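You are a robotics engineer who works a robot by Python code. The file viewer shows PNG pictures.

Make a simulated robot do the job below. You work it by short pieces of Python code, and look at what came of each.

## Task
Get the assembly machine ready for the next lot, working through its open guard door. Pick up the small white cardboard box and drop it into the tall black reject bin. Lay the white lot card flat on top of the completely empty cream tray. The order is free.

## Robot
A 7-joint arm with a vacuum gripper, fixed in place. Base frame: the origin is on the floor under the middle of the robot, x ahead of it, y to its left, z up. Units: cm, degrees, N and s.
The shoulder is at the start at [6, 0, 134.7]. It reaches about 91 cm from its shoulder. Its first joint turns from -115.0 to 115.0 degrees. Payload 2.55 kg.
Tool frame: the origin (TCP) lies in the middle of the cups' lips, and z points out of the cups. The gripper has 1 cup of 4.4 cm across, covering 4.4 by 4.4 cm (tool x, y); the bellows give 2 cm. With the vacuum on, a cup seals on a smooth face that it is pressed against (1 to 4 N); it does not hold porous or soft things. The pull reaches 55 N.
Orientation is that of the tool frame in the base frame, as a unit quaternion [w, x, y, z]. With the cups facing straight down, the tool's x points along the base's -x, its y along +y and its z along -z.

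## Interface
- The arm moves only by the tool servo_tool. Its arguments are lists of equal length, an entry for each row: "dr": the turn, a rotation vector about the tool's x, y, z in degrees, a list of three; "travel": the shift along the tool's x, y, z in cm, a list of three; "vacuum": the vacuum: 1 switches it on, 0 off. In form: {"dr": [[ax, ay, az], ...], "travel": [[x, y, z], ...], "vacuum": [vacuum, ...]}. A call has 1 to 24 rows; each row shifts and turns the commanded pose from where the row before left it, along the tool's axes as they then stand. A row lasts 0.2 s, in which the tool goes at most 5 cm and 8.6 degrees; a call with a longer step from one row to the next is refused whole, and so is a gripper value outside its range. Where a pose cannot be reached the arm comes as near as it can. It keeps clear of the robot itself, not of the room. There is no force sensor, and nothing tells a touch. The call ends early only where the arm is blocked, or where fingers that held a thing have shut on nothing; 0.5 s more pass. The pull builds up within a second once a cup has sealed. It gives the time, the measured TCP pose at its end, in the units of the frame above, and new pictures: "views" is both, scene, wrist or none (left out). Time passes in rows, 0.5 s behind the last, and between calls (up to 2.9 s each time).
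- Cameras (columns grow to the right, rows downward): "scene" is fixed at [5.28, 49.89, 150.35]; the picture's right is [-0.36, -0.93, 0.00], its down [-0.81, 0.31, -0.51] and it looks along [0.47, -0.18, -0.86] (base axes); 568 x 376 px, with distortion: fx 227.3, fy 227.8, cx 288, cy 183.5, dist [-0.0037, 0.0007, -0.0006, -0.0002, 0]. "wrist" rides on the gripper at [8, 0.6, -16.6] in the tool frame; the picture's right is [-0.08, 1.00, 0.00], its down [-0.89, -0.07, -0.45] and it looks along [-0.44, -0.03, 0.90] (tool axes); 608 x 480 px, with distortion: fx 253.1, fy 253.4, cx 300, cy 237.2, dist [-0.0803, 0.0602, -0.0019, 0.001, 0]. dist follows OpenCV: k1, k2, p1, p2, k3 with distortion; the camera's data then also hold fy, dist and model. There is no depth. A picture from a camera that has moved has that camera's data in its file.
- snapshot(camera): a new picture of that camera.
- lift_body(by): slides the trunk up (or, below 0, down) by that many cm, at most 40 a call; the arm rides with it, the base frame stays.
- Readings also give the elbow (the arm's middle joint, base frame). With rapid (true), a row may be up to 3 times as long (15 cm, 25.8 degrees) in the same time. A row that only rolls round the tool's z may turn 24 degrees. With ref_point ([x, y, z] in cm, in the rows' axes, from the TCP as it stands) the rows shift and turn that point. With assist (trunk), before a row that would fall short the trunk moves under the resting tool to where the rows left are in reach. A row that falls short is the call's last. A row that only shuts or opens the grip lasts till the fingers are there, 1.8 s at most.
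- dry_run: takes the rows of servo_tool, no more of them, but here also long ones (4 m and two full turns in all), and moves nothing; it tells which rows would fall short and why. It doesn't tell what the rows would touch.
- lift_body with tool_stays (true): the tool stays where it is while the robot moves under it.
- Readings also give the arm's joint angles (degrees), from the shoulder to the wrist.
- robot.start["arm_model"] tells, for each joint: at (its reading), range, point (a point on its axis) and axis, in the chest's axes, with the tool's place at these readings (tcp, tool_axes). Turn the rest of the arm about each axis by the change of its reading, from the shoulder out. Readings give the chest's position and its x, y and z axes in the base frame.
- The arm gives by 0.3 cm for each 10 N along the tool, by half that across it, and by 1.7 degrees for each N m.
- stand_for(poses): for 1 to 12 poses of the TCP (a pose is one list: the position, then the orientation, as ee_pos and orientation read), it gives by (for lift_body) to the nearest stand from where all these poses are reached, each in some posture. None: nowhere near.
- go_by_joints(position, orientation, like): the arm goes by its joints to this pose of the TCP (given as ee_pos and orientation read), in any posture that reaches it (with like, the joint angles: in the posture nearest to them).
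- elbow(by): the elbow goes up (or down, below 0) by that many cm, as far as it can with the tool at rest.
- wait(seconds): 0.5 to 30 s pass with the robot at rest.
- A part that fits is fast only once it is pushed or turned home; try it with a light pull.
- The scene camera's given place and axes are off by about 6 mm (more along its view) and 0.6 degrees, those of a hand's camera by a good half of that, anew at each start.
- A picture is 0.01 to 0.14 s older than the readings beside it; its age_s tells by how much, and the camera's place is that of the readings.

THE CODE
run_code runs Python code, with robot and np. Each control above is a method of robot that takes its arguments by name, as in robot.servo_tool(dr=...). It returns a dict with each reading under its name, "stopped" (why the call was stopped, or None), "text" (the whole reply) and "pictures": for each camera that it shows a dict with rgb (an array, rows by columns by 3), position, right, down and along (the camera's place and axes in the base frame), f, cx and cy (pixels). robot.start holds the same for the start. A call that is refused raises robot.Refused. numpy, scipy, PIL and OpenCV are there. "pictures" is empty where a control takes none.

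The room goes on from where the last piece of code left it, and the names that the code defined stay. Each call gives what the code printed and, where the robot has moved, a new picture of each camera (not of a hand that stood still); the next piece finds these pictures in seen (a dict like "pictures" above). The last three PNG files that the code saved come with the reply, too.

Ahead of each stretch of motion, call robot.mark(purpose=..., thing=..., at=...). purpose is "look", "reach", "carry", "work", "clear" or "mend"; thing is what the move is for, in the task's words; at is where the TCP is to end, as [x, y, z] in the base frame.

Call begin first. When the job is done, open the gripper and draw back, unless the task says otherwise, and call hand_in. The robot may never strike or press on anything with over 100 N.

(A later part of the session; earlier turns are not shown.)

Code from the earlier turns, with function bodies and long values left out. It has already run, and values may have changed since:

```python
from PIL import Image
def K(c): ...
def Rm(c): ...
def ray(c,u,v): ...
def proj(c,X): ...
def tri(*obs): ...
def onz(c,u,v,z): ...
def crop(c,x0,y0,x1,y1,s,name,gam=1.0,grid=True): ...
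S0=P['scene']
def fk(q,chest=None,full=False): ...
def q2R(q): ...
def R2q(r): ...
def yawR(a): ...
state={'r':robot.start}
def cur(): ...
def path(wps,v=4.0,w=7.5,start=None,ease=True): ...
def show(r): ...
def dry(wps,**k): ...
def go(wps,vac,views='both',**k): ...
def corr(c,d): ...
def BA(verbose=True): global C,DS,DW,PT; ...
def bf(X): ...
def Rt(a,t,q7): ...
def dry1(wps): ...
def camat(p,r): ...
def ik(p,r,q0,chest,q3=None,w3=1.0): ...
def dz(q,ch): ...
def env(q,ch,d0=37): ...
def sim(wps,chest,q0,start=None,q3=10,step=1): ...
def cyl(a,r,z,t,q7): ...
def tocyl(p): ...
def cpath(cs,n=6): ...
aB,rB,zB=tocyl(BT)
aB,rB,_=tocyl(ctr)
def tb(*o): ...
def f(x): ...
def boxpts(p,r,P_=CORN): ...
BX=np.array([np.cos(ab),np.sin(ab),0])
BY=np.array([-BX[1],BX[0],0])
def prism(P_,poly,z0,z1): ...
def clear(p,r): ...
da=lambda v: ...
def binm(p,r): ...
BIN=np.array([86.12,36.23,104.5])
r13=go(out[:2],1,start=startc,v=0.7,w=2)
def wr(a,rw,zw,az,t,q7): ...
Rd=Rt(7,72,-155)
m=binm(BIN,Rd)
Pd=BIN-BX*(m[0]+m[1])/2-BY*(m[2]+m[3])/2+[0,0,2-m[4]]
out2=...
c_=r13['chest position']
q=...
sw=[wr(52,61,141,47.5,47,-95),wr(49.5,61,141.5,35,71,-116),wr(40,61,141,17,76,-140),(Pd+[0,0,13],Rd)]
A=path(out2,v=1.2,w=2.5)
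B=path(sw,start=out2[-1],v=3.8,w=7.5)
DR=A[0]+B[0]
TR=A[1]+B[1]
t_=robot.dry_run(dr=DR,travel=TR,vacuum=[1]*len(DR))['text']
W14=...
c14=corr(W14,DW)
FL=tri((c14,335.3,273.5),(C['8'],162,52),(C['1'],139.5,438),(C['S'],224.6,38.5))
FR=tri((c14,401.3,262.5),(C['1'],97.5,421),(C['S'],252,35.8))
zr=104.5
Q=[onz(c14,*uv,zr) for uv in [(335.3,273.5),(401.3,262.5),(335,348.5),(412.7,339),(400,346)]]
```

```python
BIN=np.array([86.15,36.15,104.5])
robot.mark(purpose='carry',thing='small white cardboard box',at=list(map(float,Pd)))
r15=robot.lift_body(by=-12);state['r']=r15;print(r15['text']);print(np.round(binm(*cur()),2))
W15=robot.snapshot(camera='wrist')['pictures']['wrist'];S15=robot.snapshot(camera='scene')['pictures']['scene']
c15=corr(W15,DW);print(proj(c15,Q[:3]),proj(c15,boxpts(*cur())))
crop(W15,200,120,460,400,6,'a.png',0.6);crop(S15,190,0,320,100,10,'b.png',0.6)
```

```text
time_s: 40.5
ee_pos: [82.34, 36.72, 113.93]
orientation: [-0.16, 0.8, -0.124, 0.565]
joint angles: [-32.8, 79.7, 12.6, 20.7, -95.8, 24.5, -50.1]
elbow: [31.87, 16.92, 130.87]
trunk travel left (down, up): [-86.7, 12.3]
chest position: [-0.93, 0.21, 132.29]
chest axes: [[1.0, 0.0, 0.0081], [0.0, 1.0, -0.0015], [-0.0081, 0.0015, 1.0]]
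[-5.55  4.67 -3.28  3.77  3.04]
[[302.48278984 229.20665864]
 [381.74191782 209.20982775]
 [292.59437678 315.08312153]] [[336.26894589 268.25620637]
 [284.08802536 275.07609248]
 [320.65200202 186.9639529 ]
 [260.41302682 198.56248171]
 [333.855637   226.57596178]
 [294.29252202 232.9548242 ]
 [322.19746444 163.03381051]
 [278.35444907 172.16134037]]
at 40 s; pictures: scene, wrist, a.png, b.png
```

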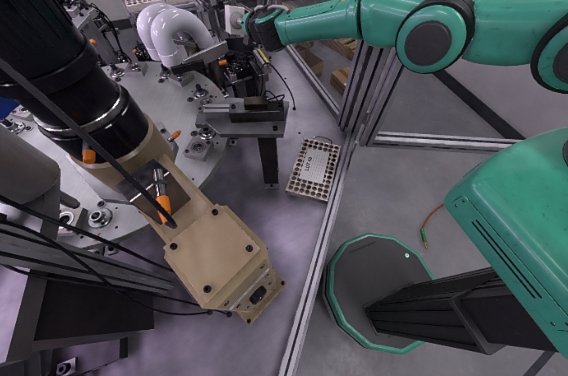

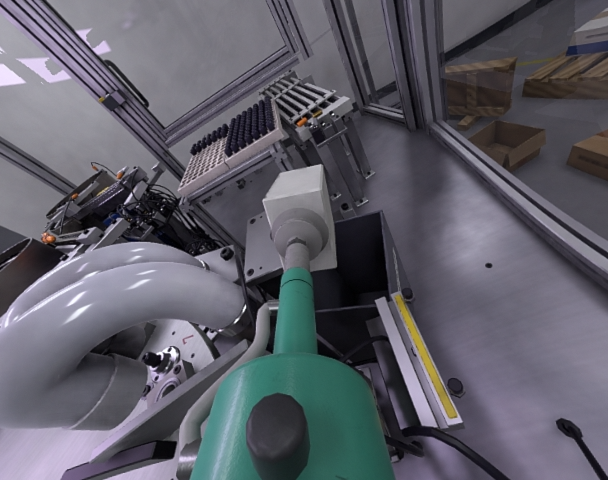

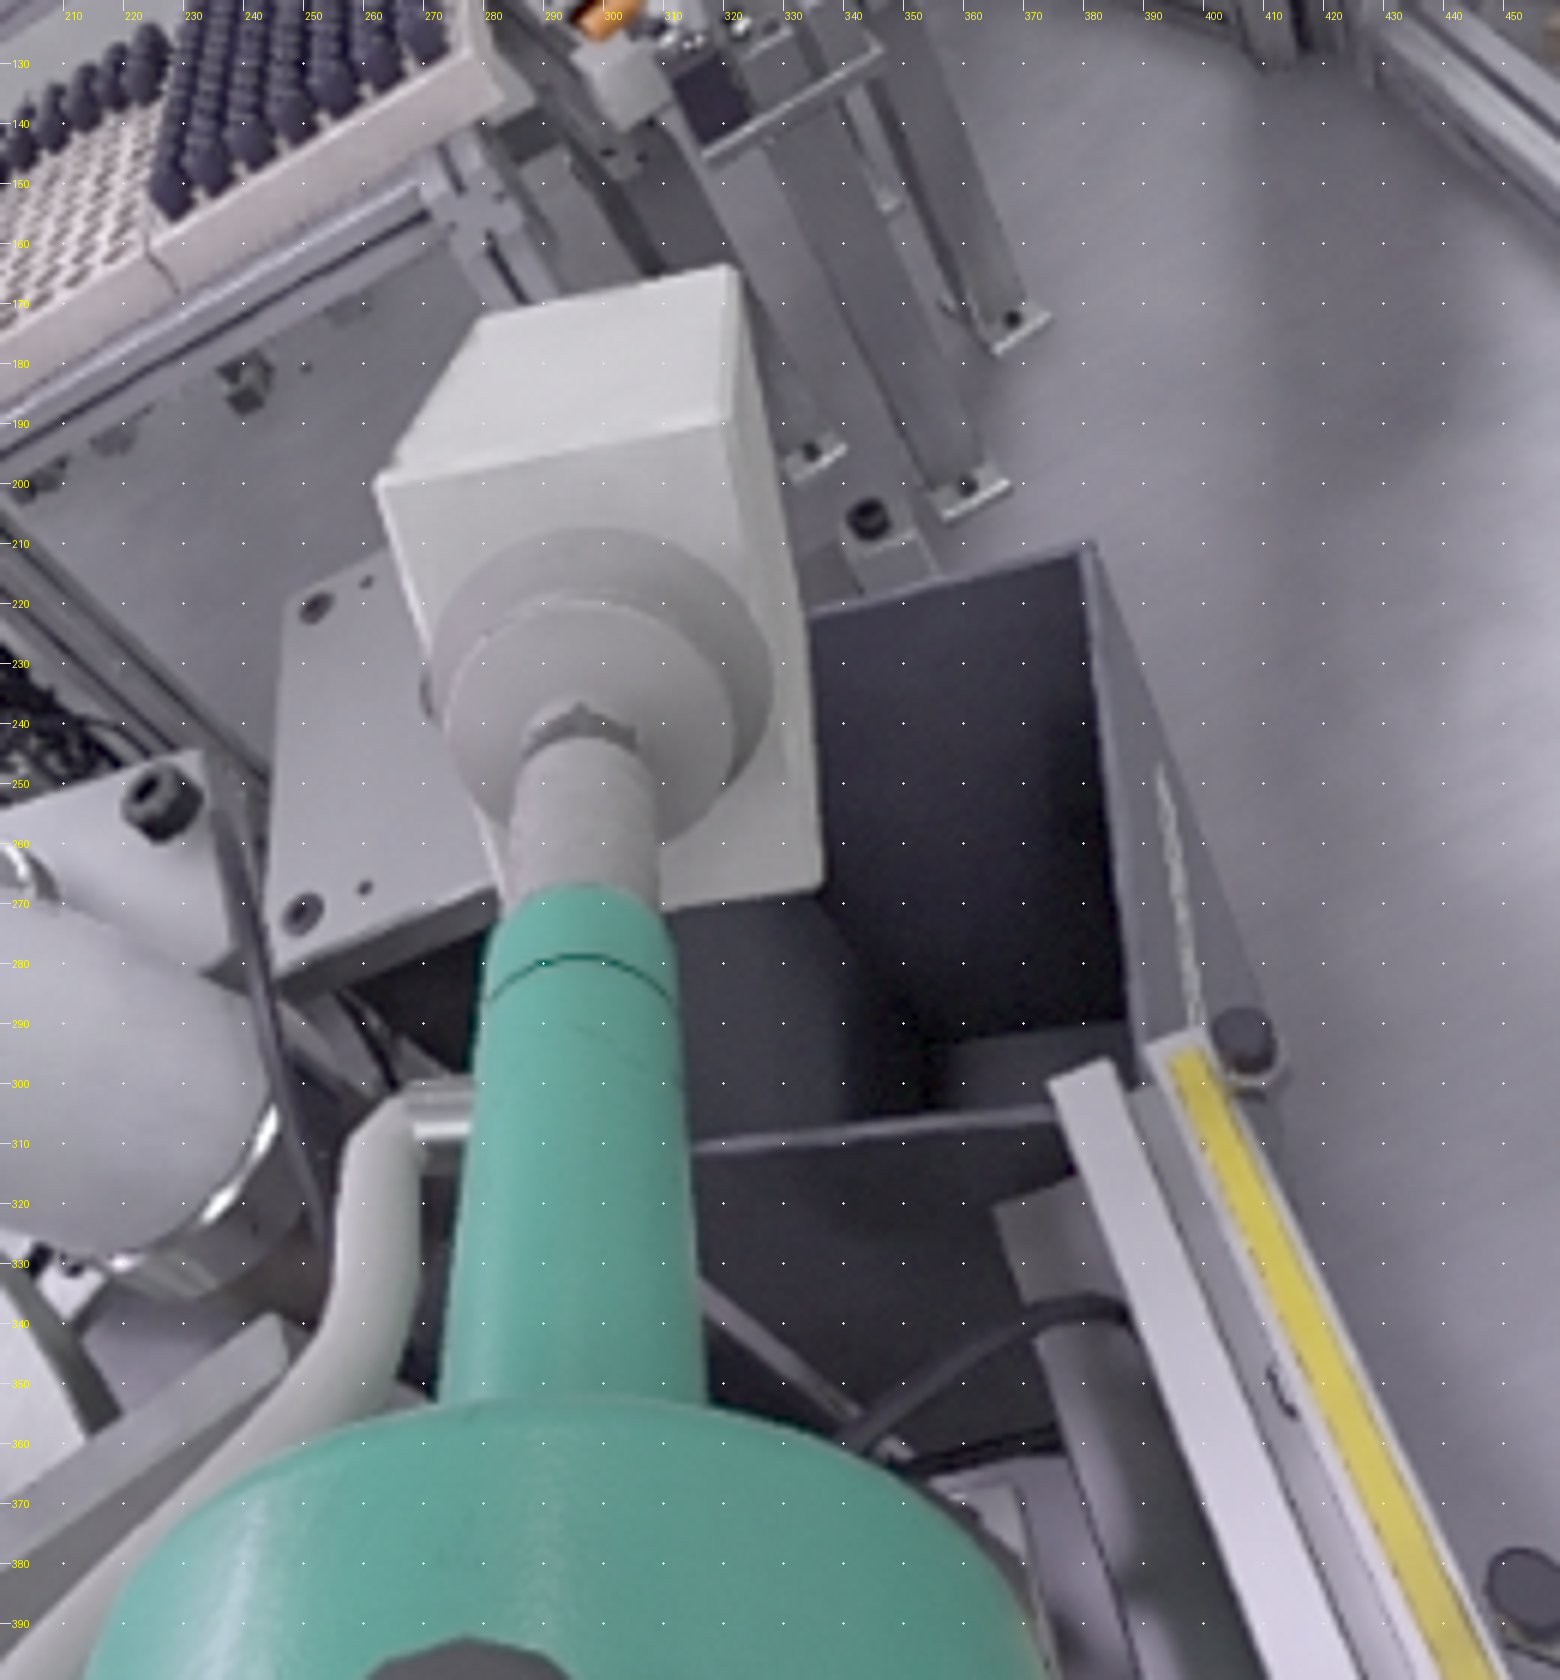

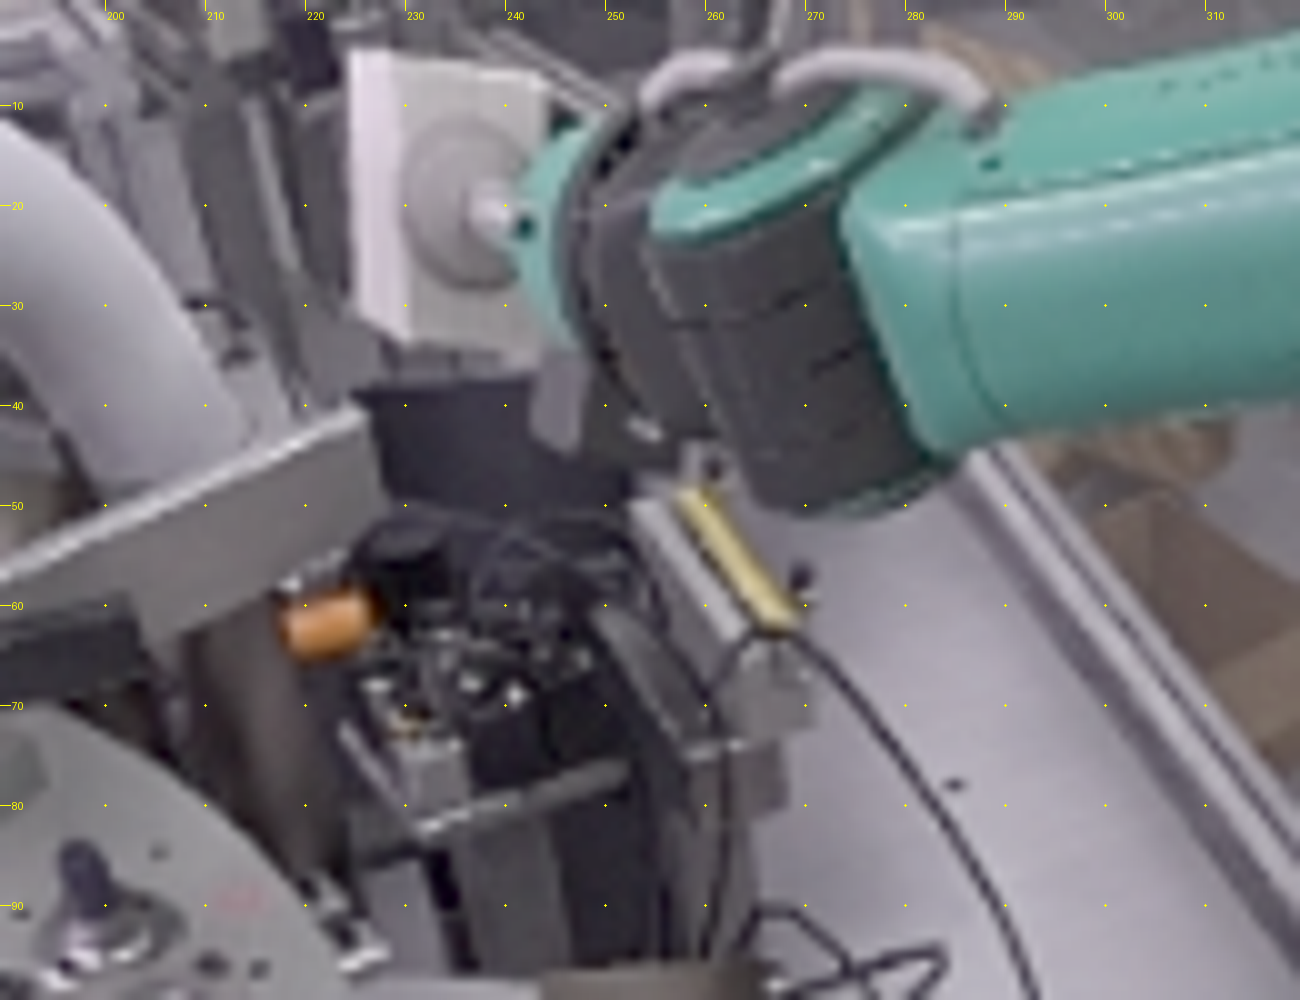

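```python
Rd2=Rt(7,67,-155);m=binm(BIN,Rd2);Pd2=BIN-BX*((m[0]+m[1])/2+0.1)-BY*(m[2]+m[3])/2+[0,0,0.5-m[4]]
print(Pd2,np.round(binm(Pd2,Rd2),2),clear(Pd2,Rd2))
d=dry([(Pd2,Rd2)],v=1.2,w=2.5)
if 'every row' in d['text']:
    robot.mark(purpose='carry',thing='small white cardboard box',at=list(map(float,Pd2)))
    r16=go([(Pd2,Rd2)],1,views='none',v=1.2,w=2.5);m=binm(*cur());print(np.round(m,2))
    if r16['stopped'] is None and abs(m[0]+m[1])<1.0 and abs(m[2]+m[3])<1.2:
        robot.mark(purpose='clear',thing='small white cardboard box',at=list(map(float,Pd2)))
        r17=robot.servo_tool(dr=[[0,0,0]]*4,travel=[[0,0,0]]*4,vacuum=[0]*4,views='both');state['r']=r17;show(r17)
        crop(r17['pictures']['wrist'],200,120,460,400,6,'a.png',0.6)
```

```text
[ 82.76210817  36.43569232 111.8578219 ] [-5.3   5.1  -3.44  3.44  0.5 ] {'zmin': 105.0}
3 every row is in reach
{'stopped': None, 'time_s': 41.5, 'ee_pos': [82.75, 36.37, 111.87], 'orientation': [-0.155, 0.823, -0.129, 0.531], 'joint angles': [-32.1, 87.4, -1.1, 25.6, -81.9, 23.0, -63.2], 'elbow': [32.42, 17.09, 130.54], 'chest position': [-0.93, 0.21, 132.29]}
[-5.31  5.11 -3.51  3.42  0.52]
{'stopped': None, 'time_s': 43.7, 'ee_pos': [83.44, 36.77, 111.58], 'orientation': [-0.151, 0.824, -0.132, 0.53], 'joint angles': [-32.6, 84.3, 2.1, 26.4, -84.4, 23.8, -60.4], 'elbow': [32.6, 17.3, 131.42], 'chest position': [0.23, 0.45, 132.36]}
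at 44 s; pictures: scene, wrist, a.png
```

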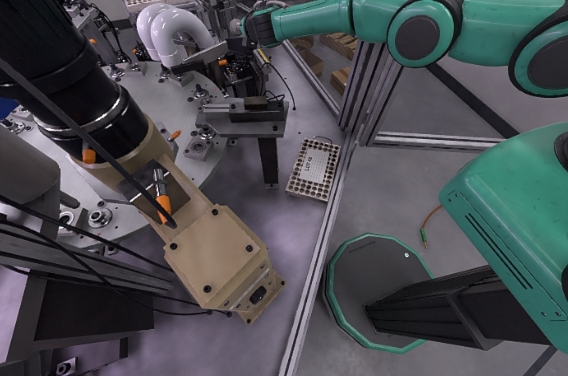

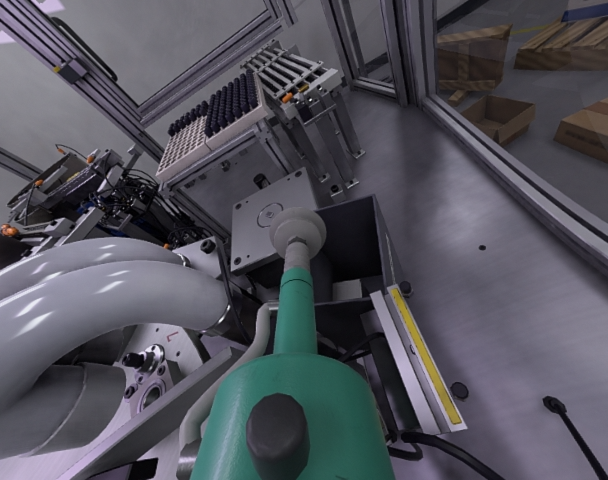

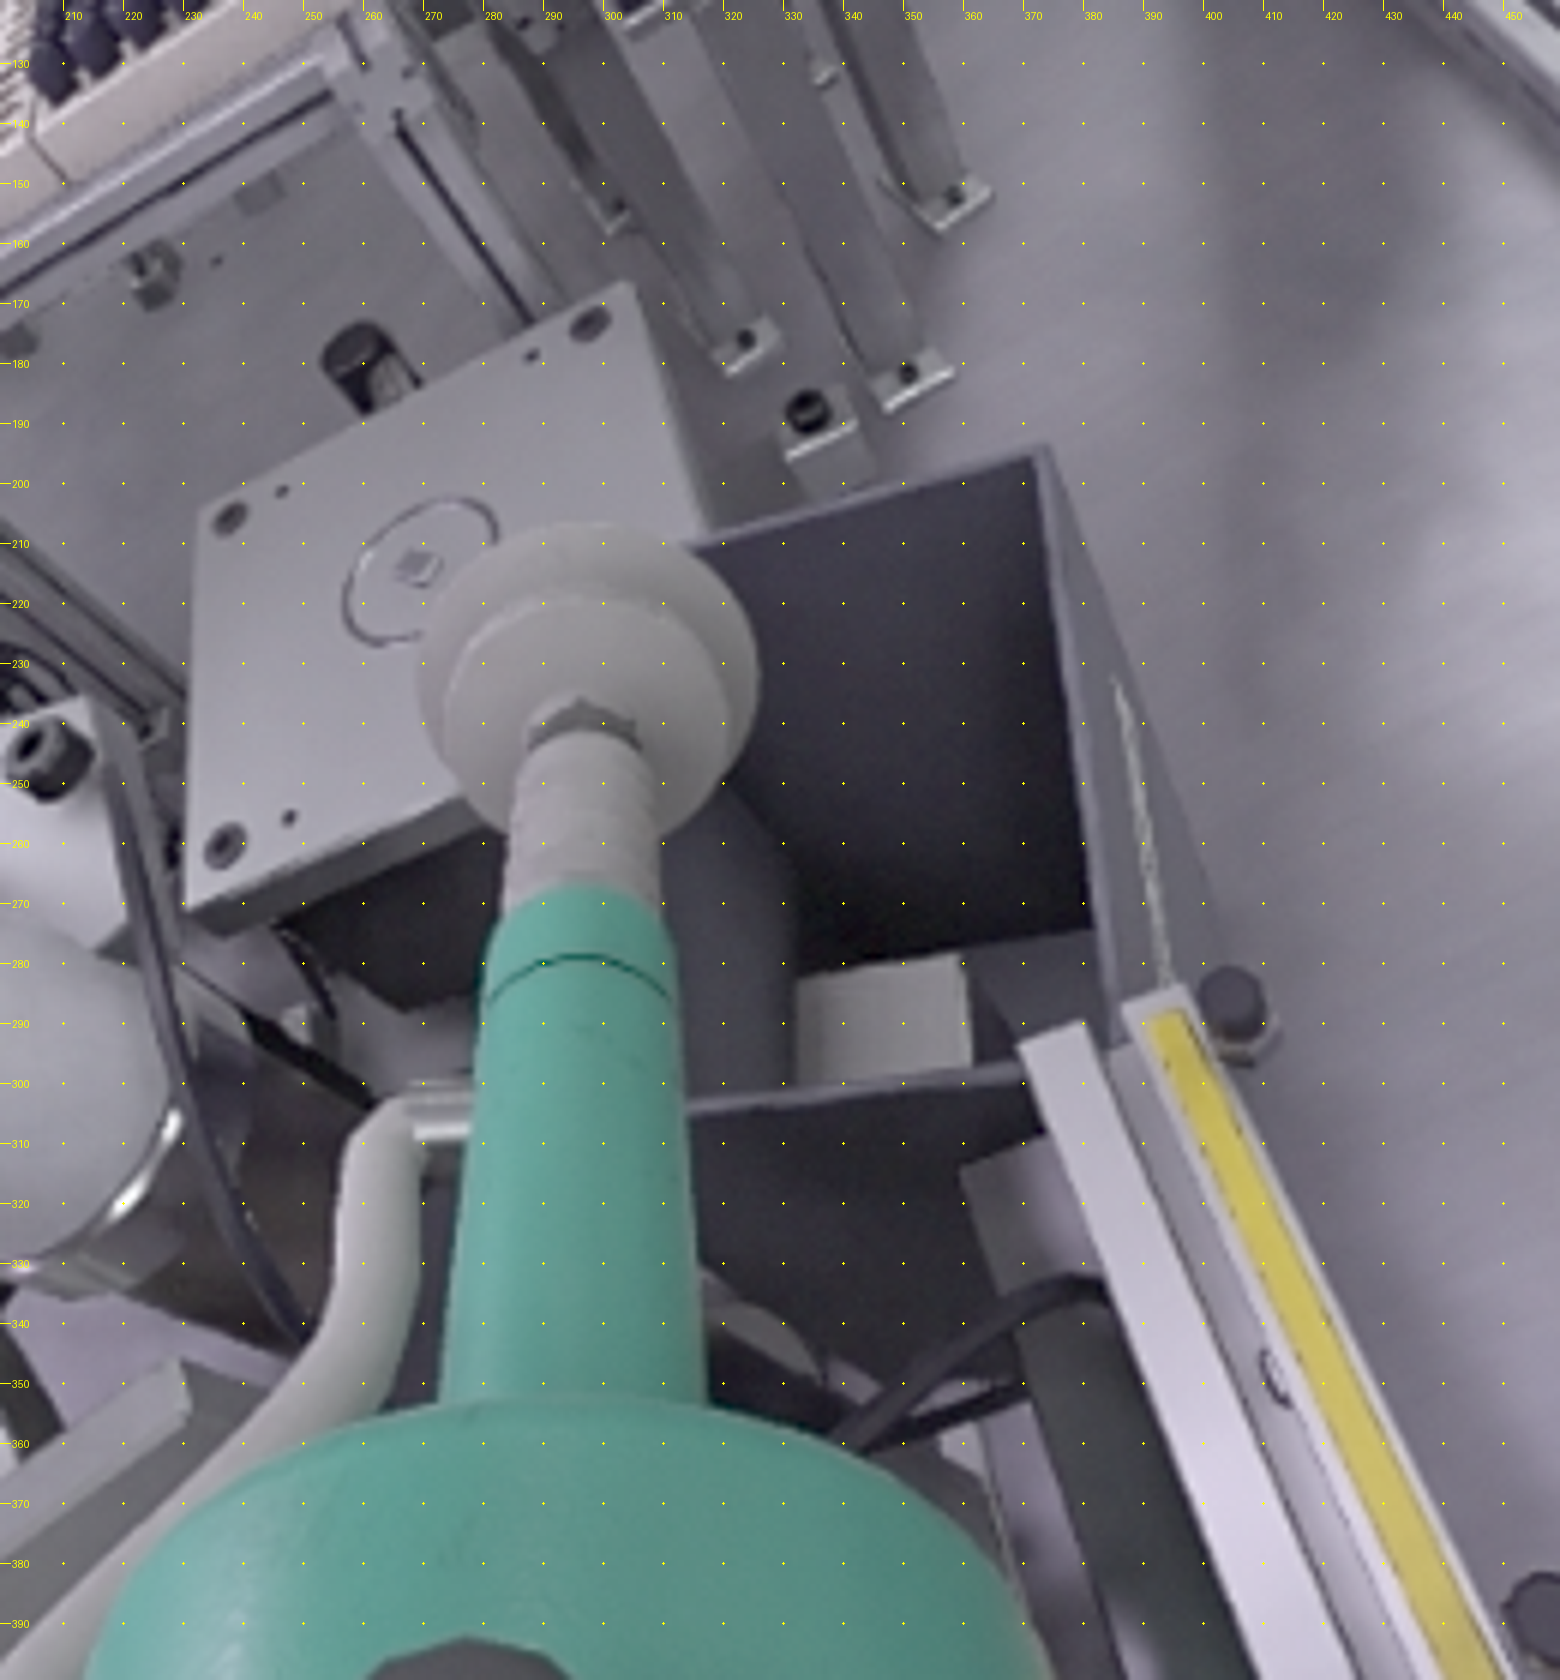

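```python
wps=[([77,35,117],Rt(7,67,-155)),([64,29.5,122],Rt(7,67,-155))]
_,_,pp,rr=path(wps);q=np.array(r17['joint angles']);c_=r17['chest position'];mx=0
for p_,r_ in zip(pp,rr):
    q,e=ik(p_,r_,q,c_,8);mx=max(mx,env(q,c_,37));print(p_.round(1),q.round(0),[env(q,c_,d) for d in (25,33,37)])
d=dry(wps)
if 'every row' in d['text'] and mx<156:
    robot.mark(purpose='clear',thing='tall black reject bin',at=[64,29.5,122])
    r18=go(wps,0)
    S18=r18['pictures']['scene'];crop(S18,270,120,360,215,10,'a.png',0.9)
    df=np.abs(S18['rgb'].astype(int)-S0['rgb']).max(2);Image.fromarray(np.clip(df*3,0,255).astype(np.uint8)).resize((1136,752)).save('b.png')
```

```text
[ 83.4  36.8 111.6] [-33.  84.   8.  17. -77.  24. -68.] [138.1, 137.1, 136.5]
[ 82.   36.5 113. ] [-33.  74.   8.  36. -95.  24. -48.] [142.8, 142.8, 142.0]
[ 79.1  35.7 115.6] [ -34.   62.    8.   55. -110.   26.  -32.] [149.0, 149.0, 147.5]
[ 76.   34.7 117.5] [ -35.   54.    8.   68. -117.   29.  -23.] [153.3, 153.1, 150.8]
[ 72.8  33.5 119.2] [ -36.   46.    8.   80. -122.   32.  -16.] [156.9, 155.9, 153.1]
[ 69.4  32.  120.6] [ -37.   40.    8.   90. -126.   35.  -11.] [159.9, 157.2, 153.7]
[ 65.8  30.4 121.6] [ -38.   33.    8.  101. -128.   37.   -7.] [162.5, 157.9, 152.8]
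[ 64.   29.5 122. ] [ -39.   30.    8.  106. -130.   39.   -5.] [163.5, 157.4, 151.8]
7 every row is in reach
{'stopped': None, 'time_s': 46.2, 'ee_pos': [64.0, 29.39, 122.07], 'orientation': [-0.151, 0.824, -0.131, 0.531], 'joint angles': [-38.3, 2.4, 61.9, 68.2, -117.0, 32.6, -20.4], 'elbow': [18.98, 10.21, 151.55], 'chest position': [0.17, 0.36, 132.4]}
at 46 s; pictures: scene, wrist, a.png, b.png
```

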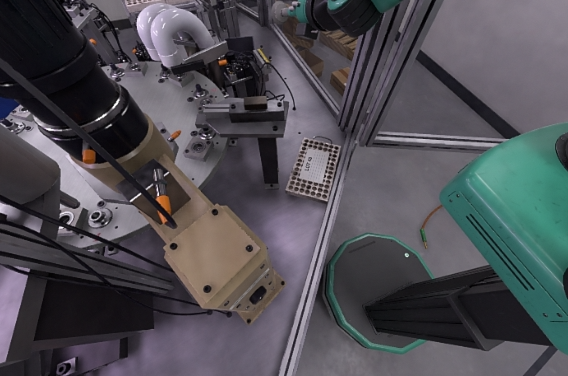

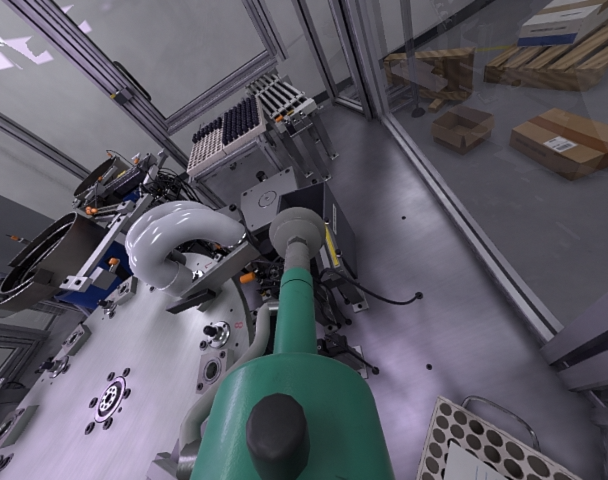

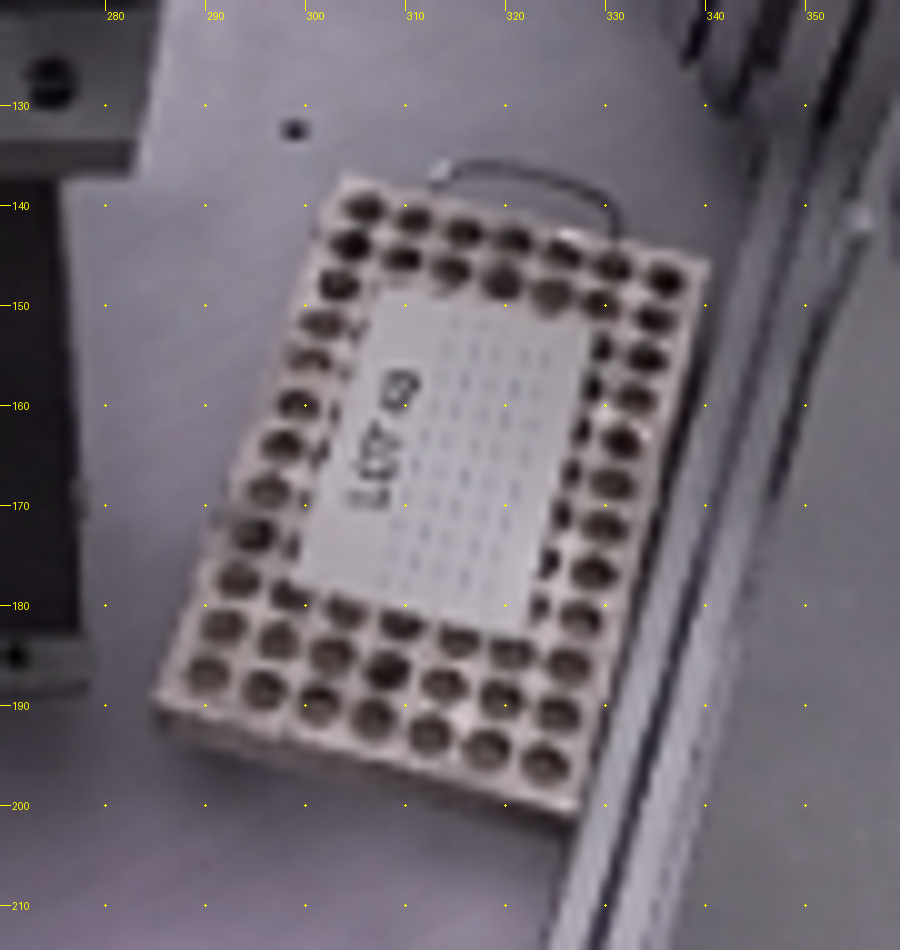

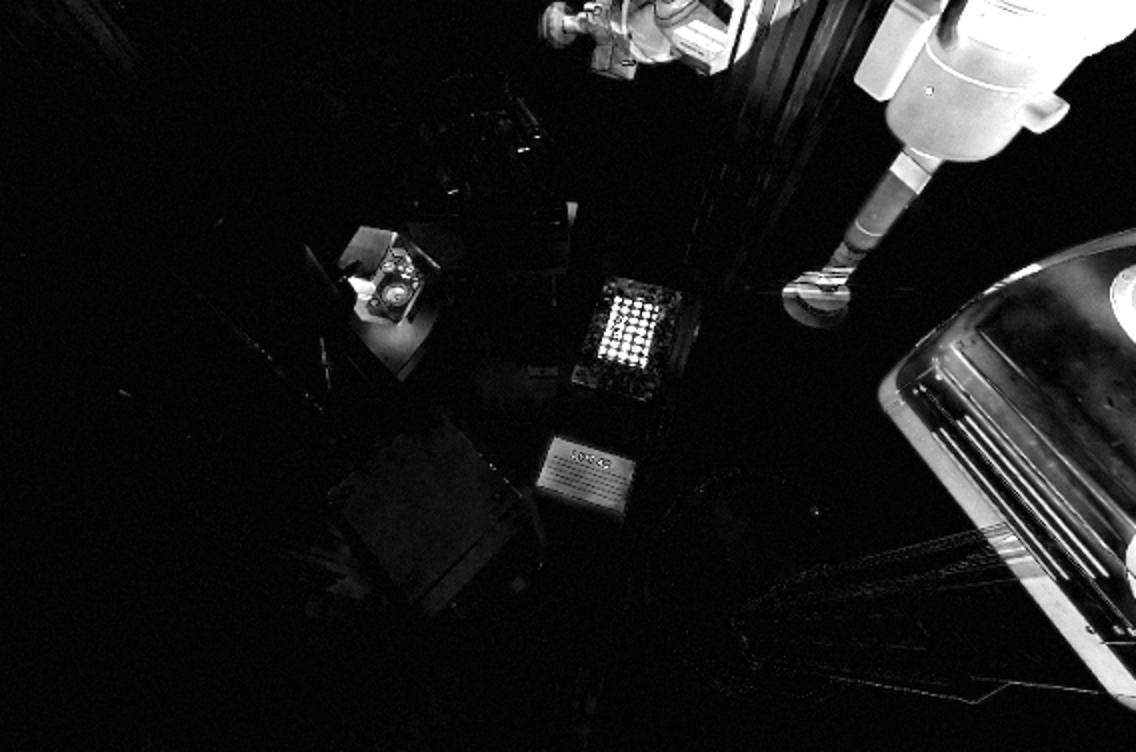

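Request:
hand_in()

```text
Handed in.
```

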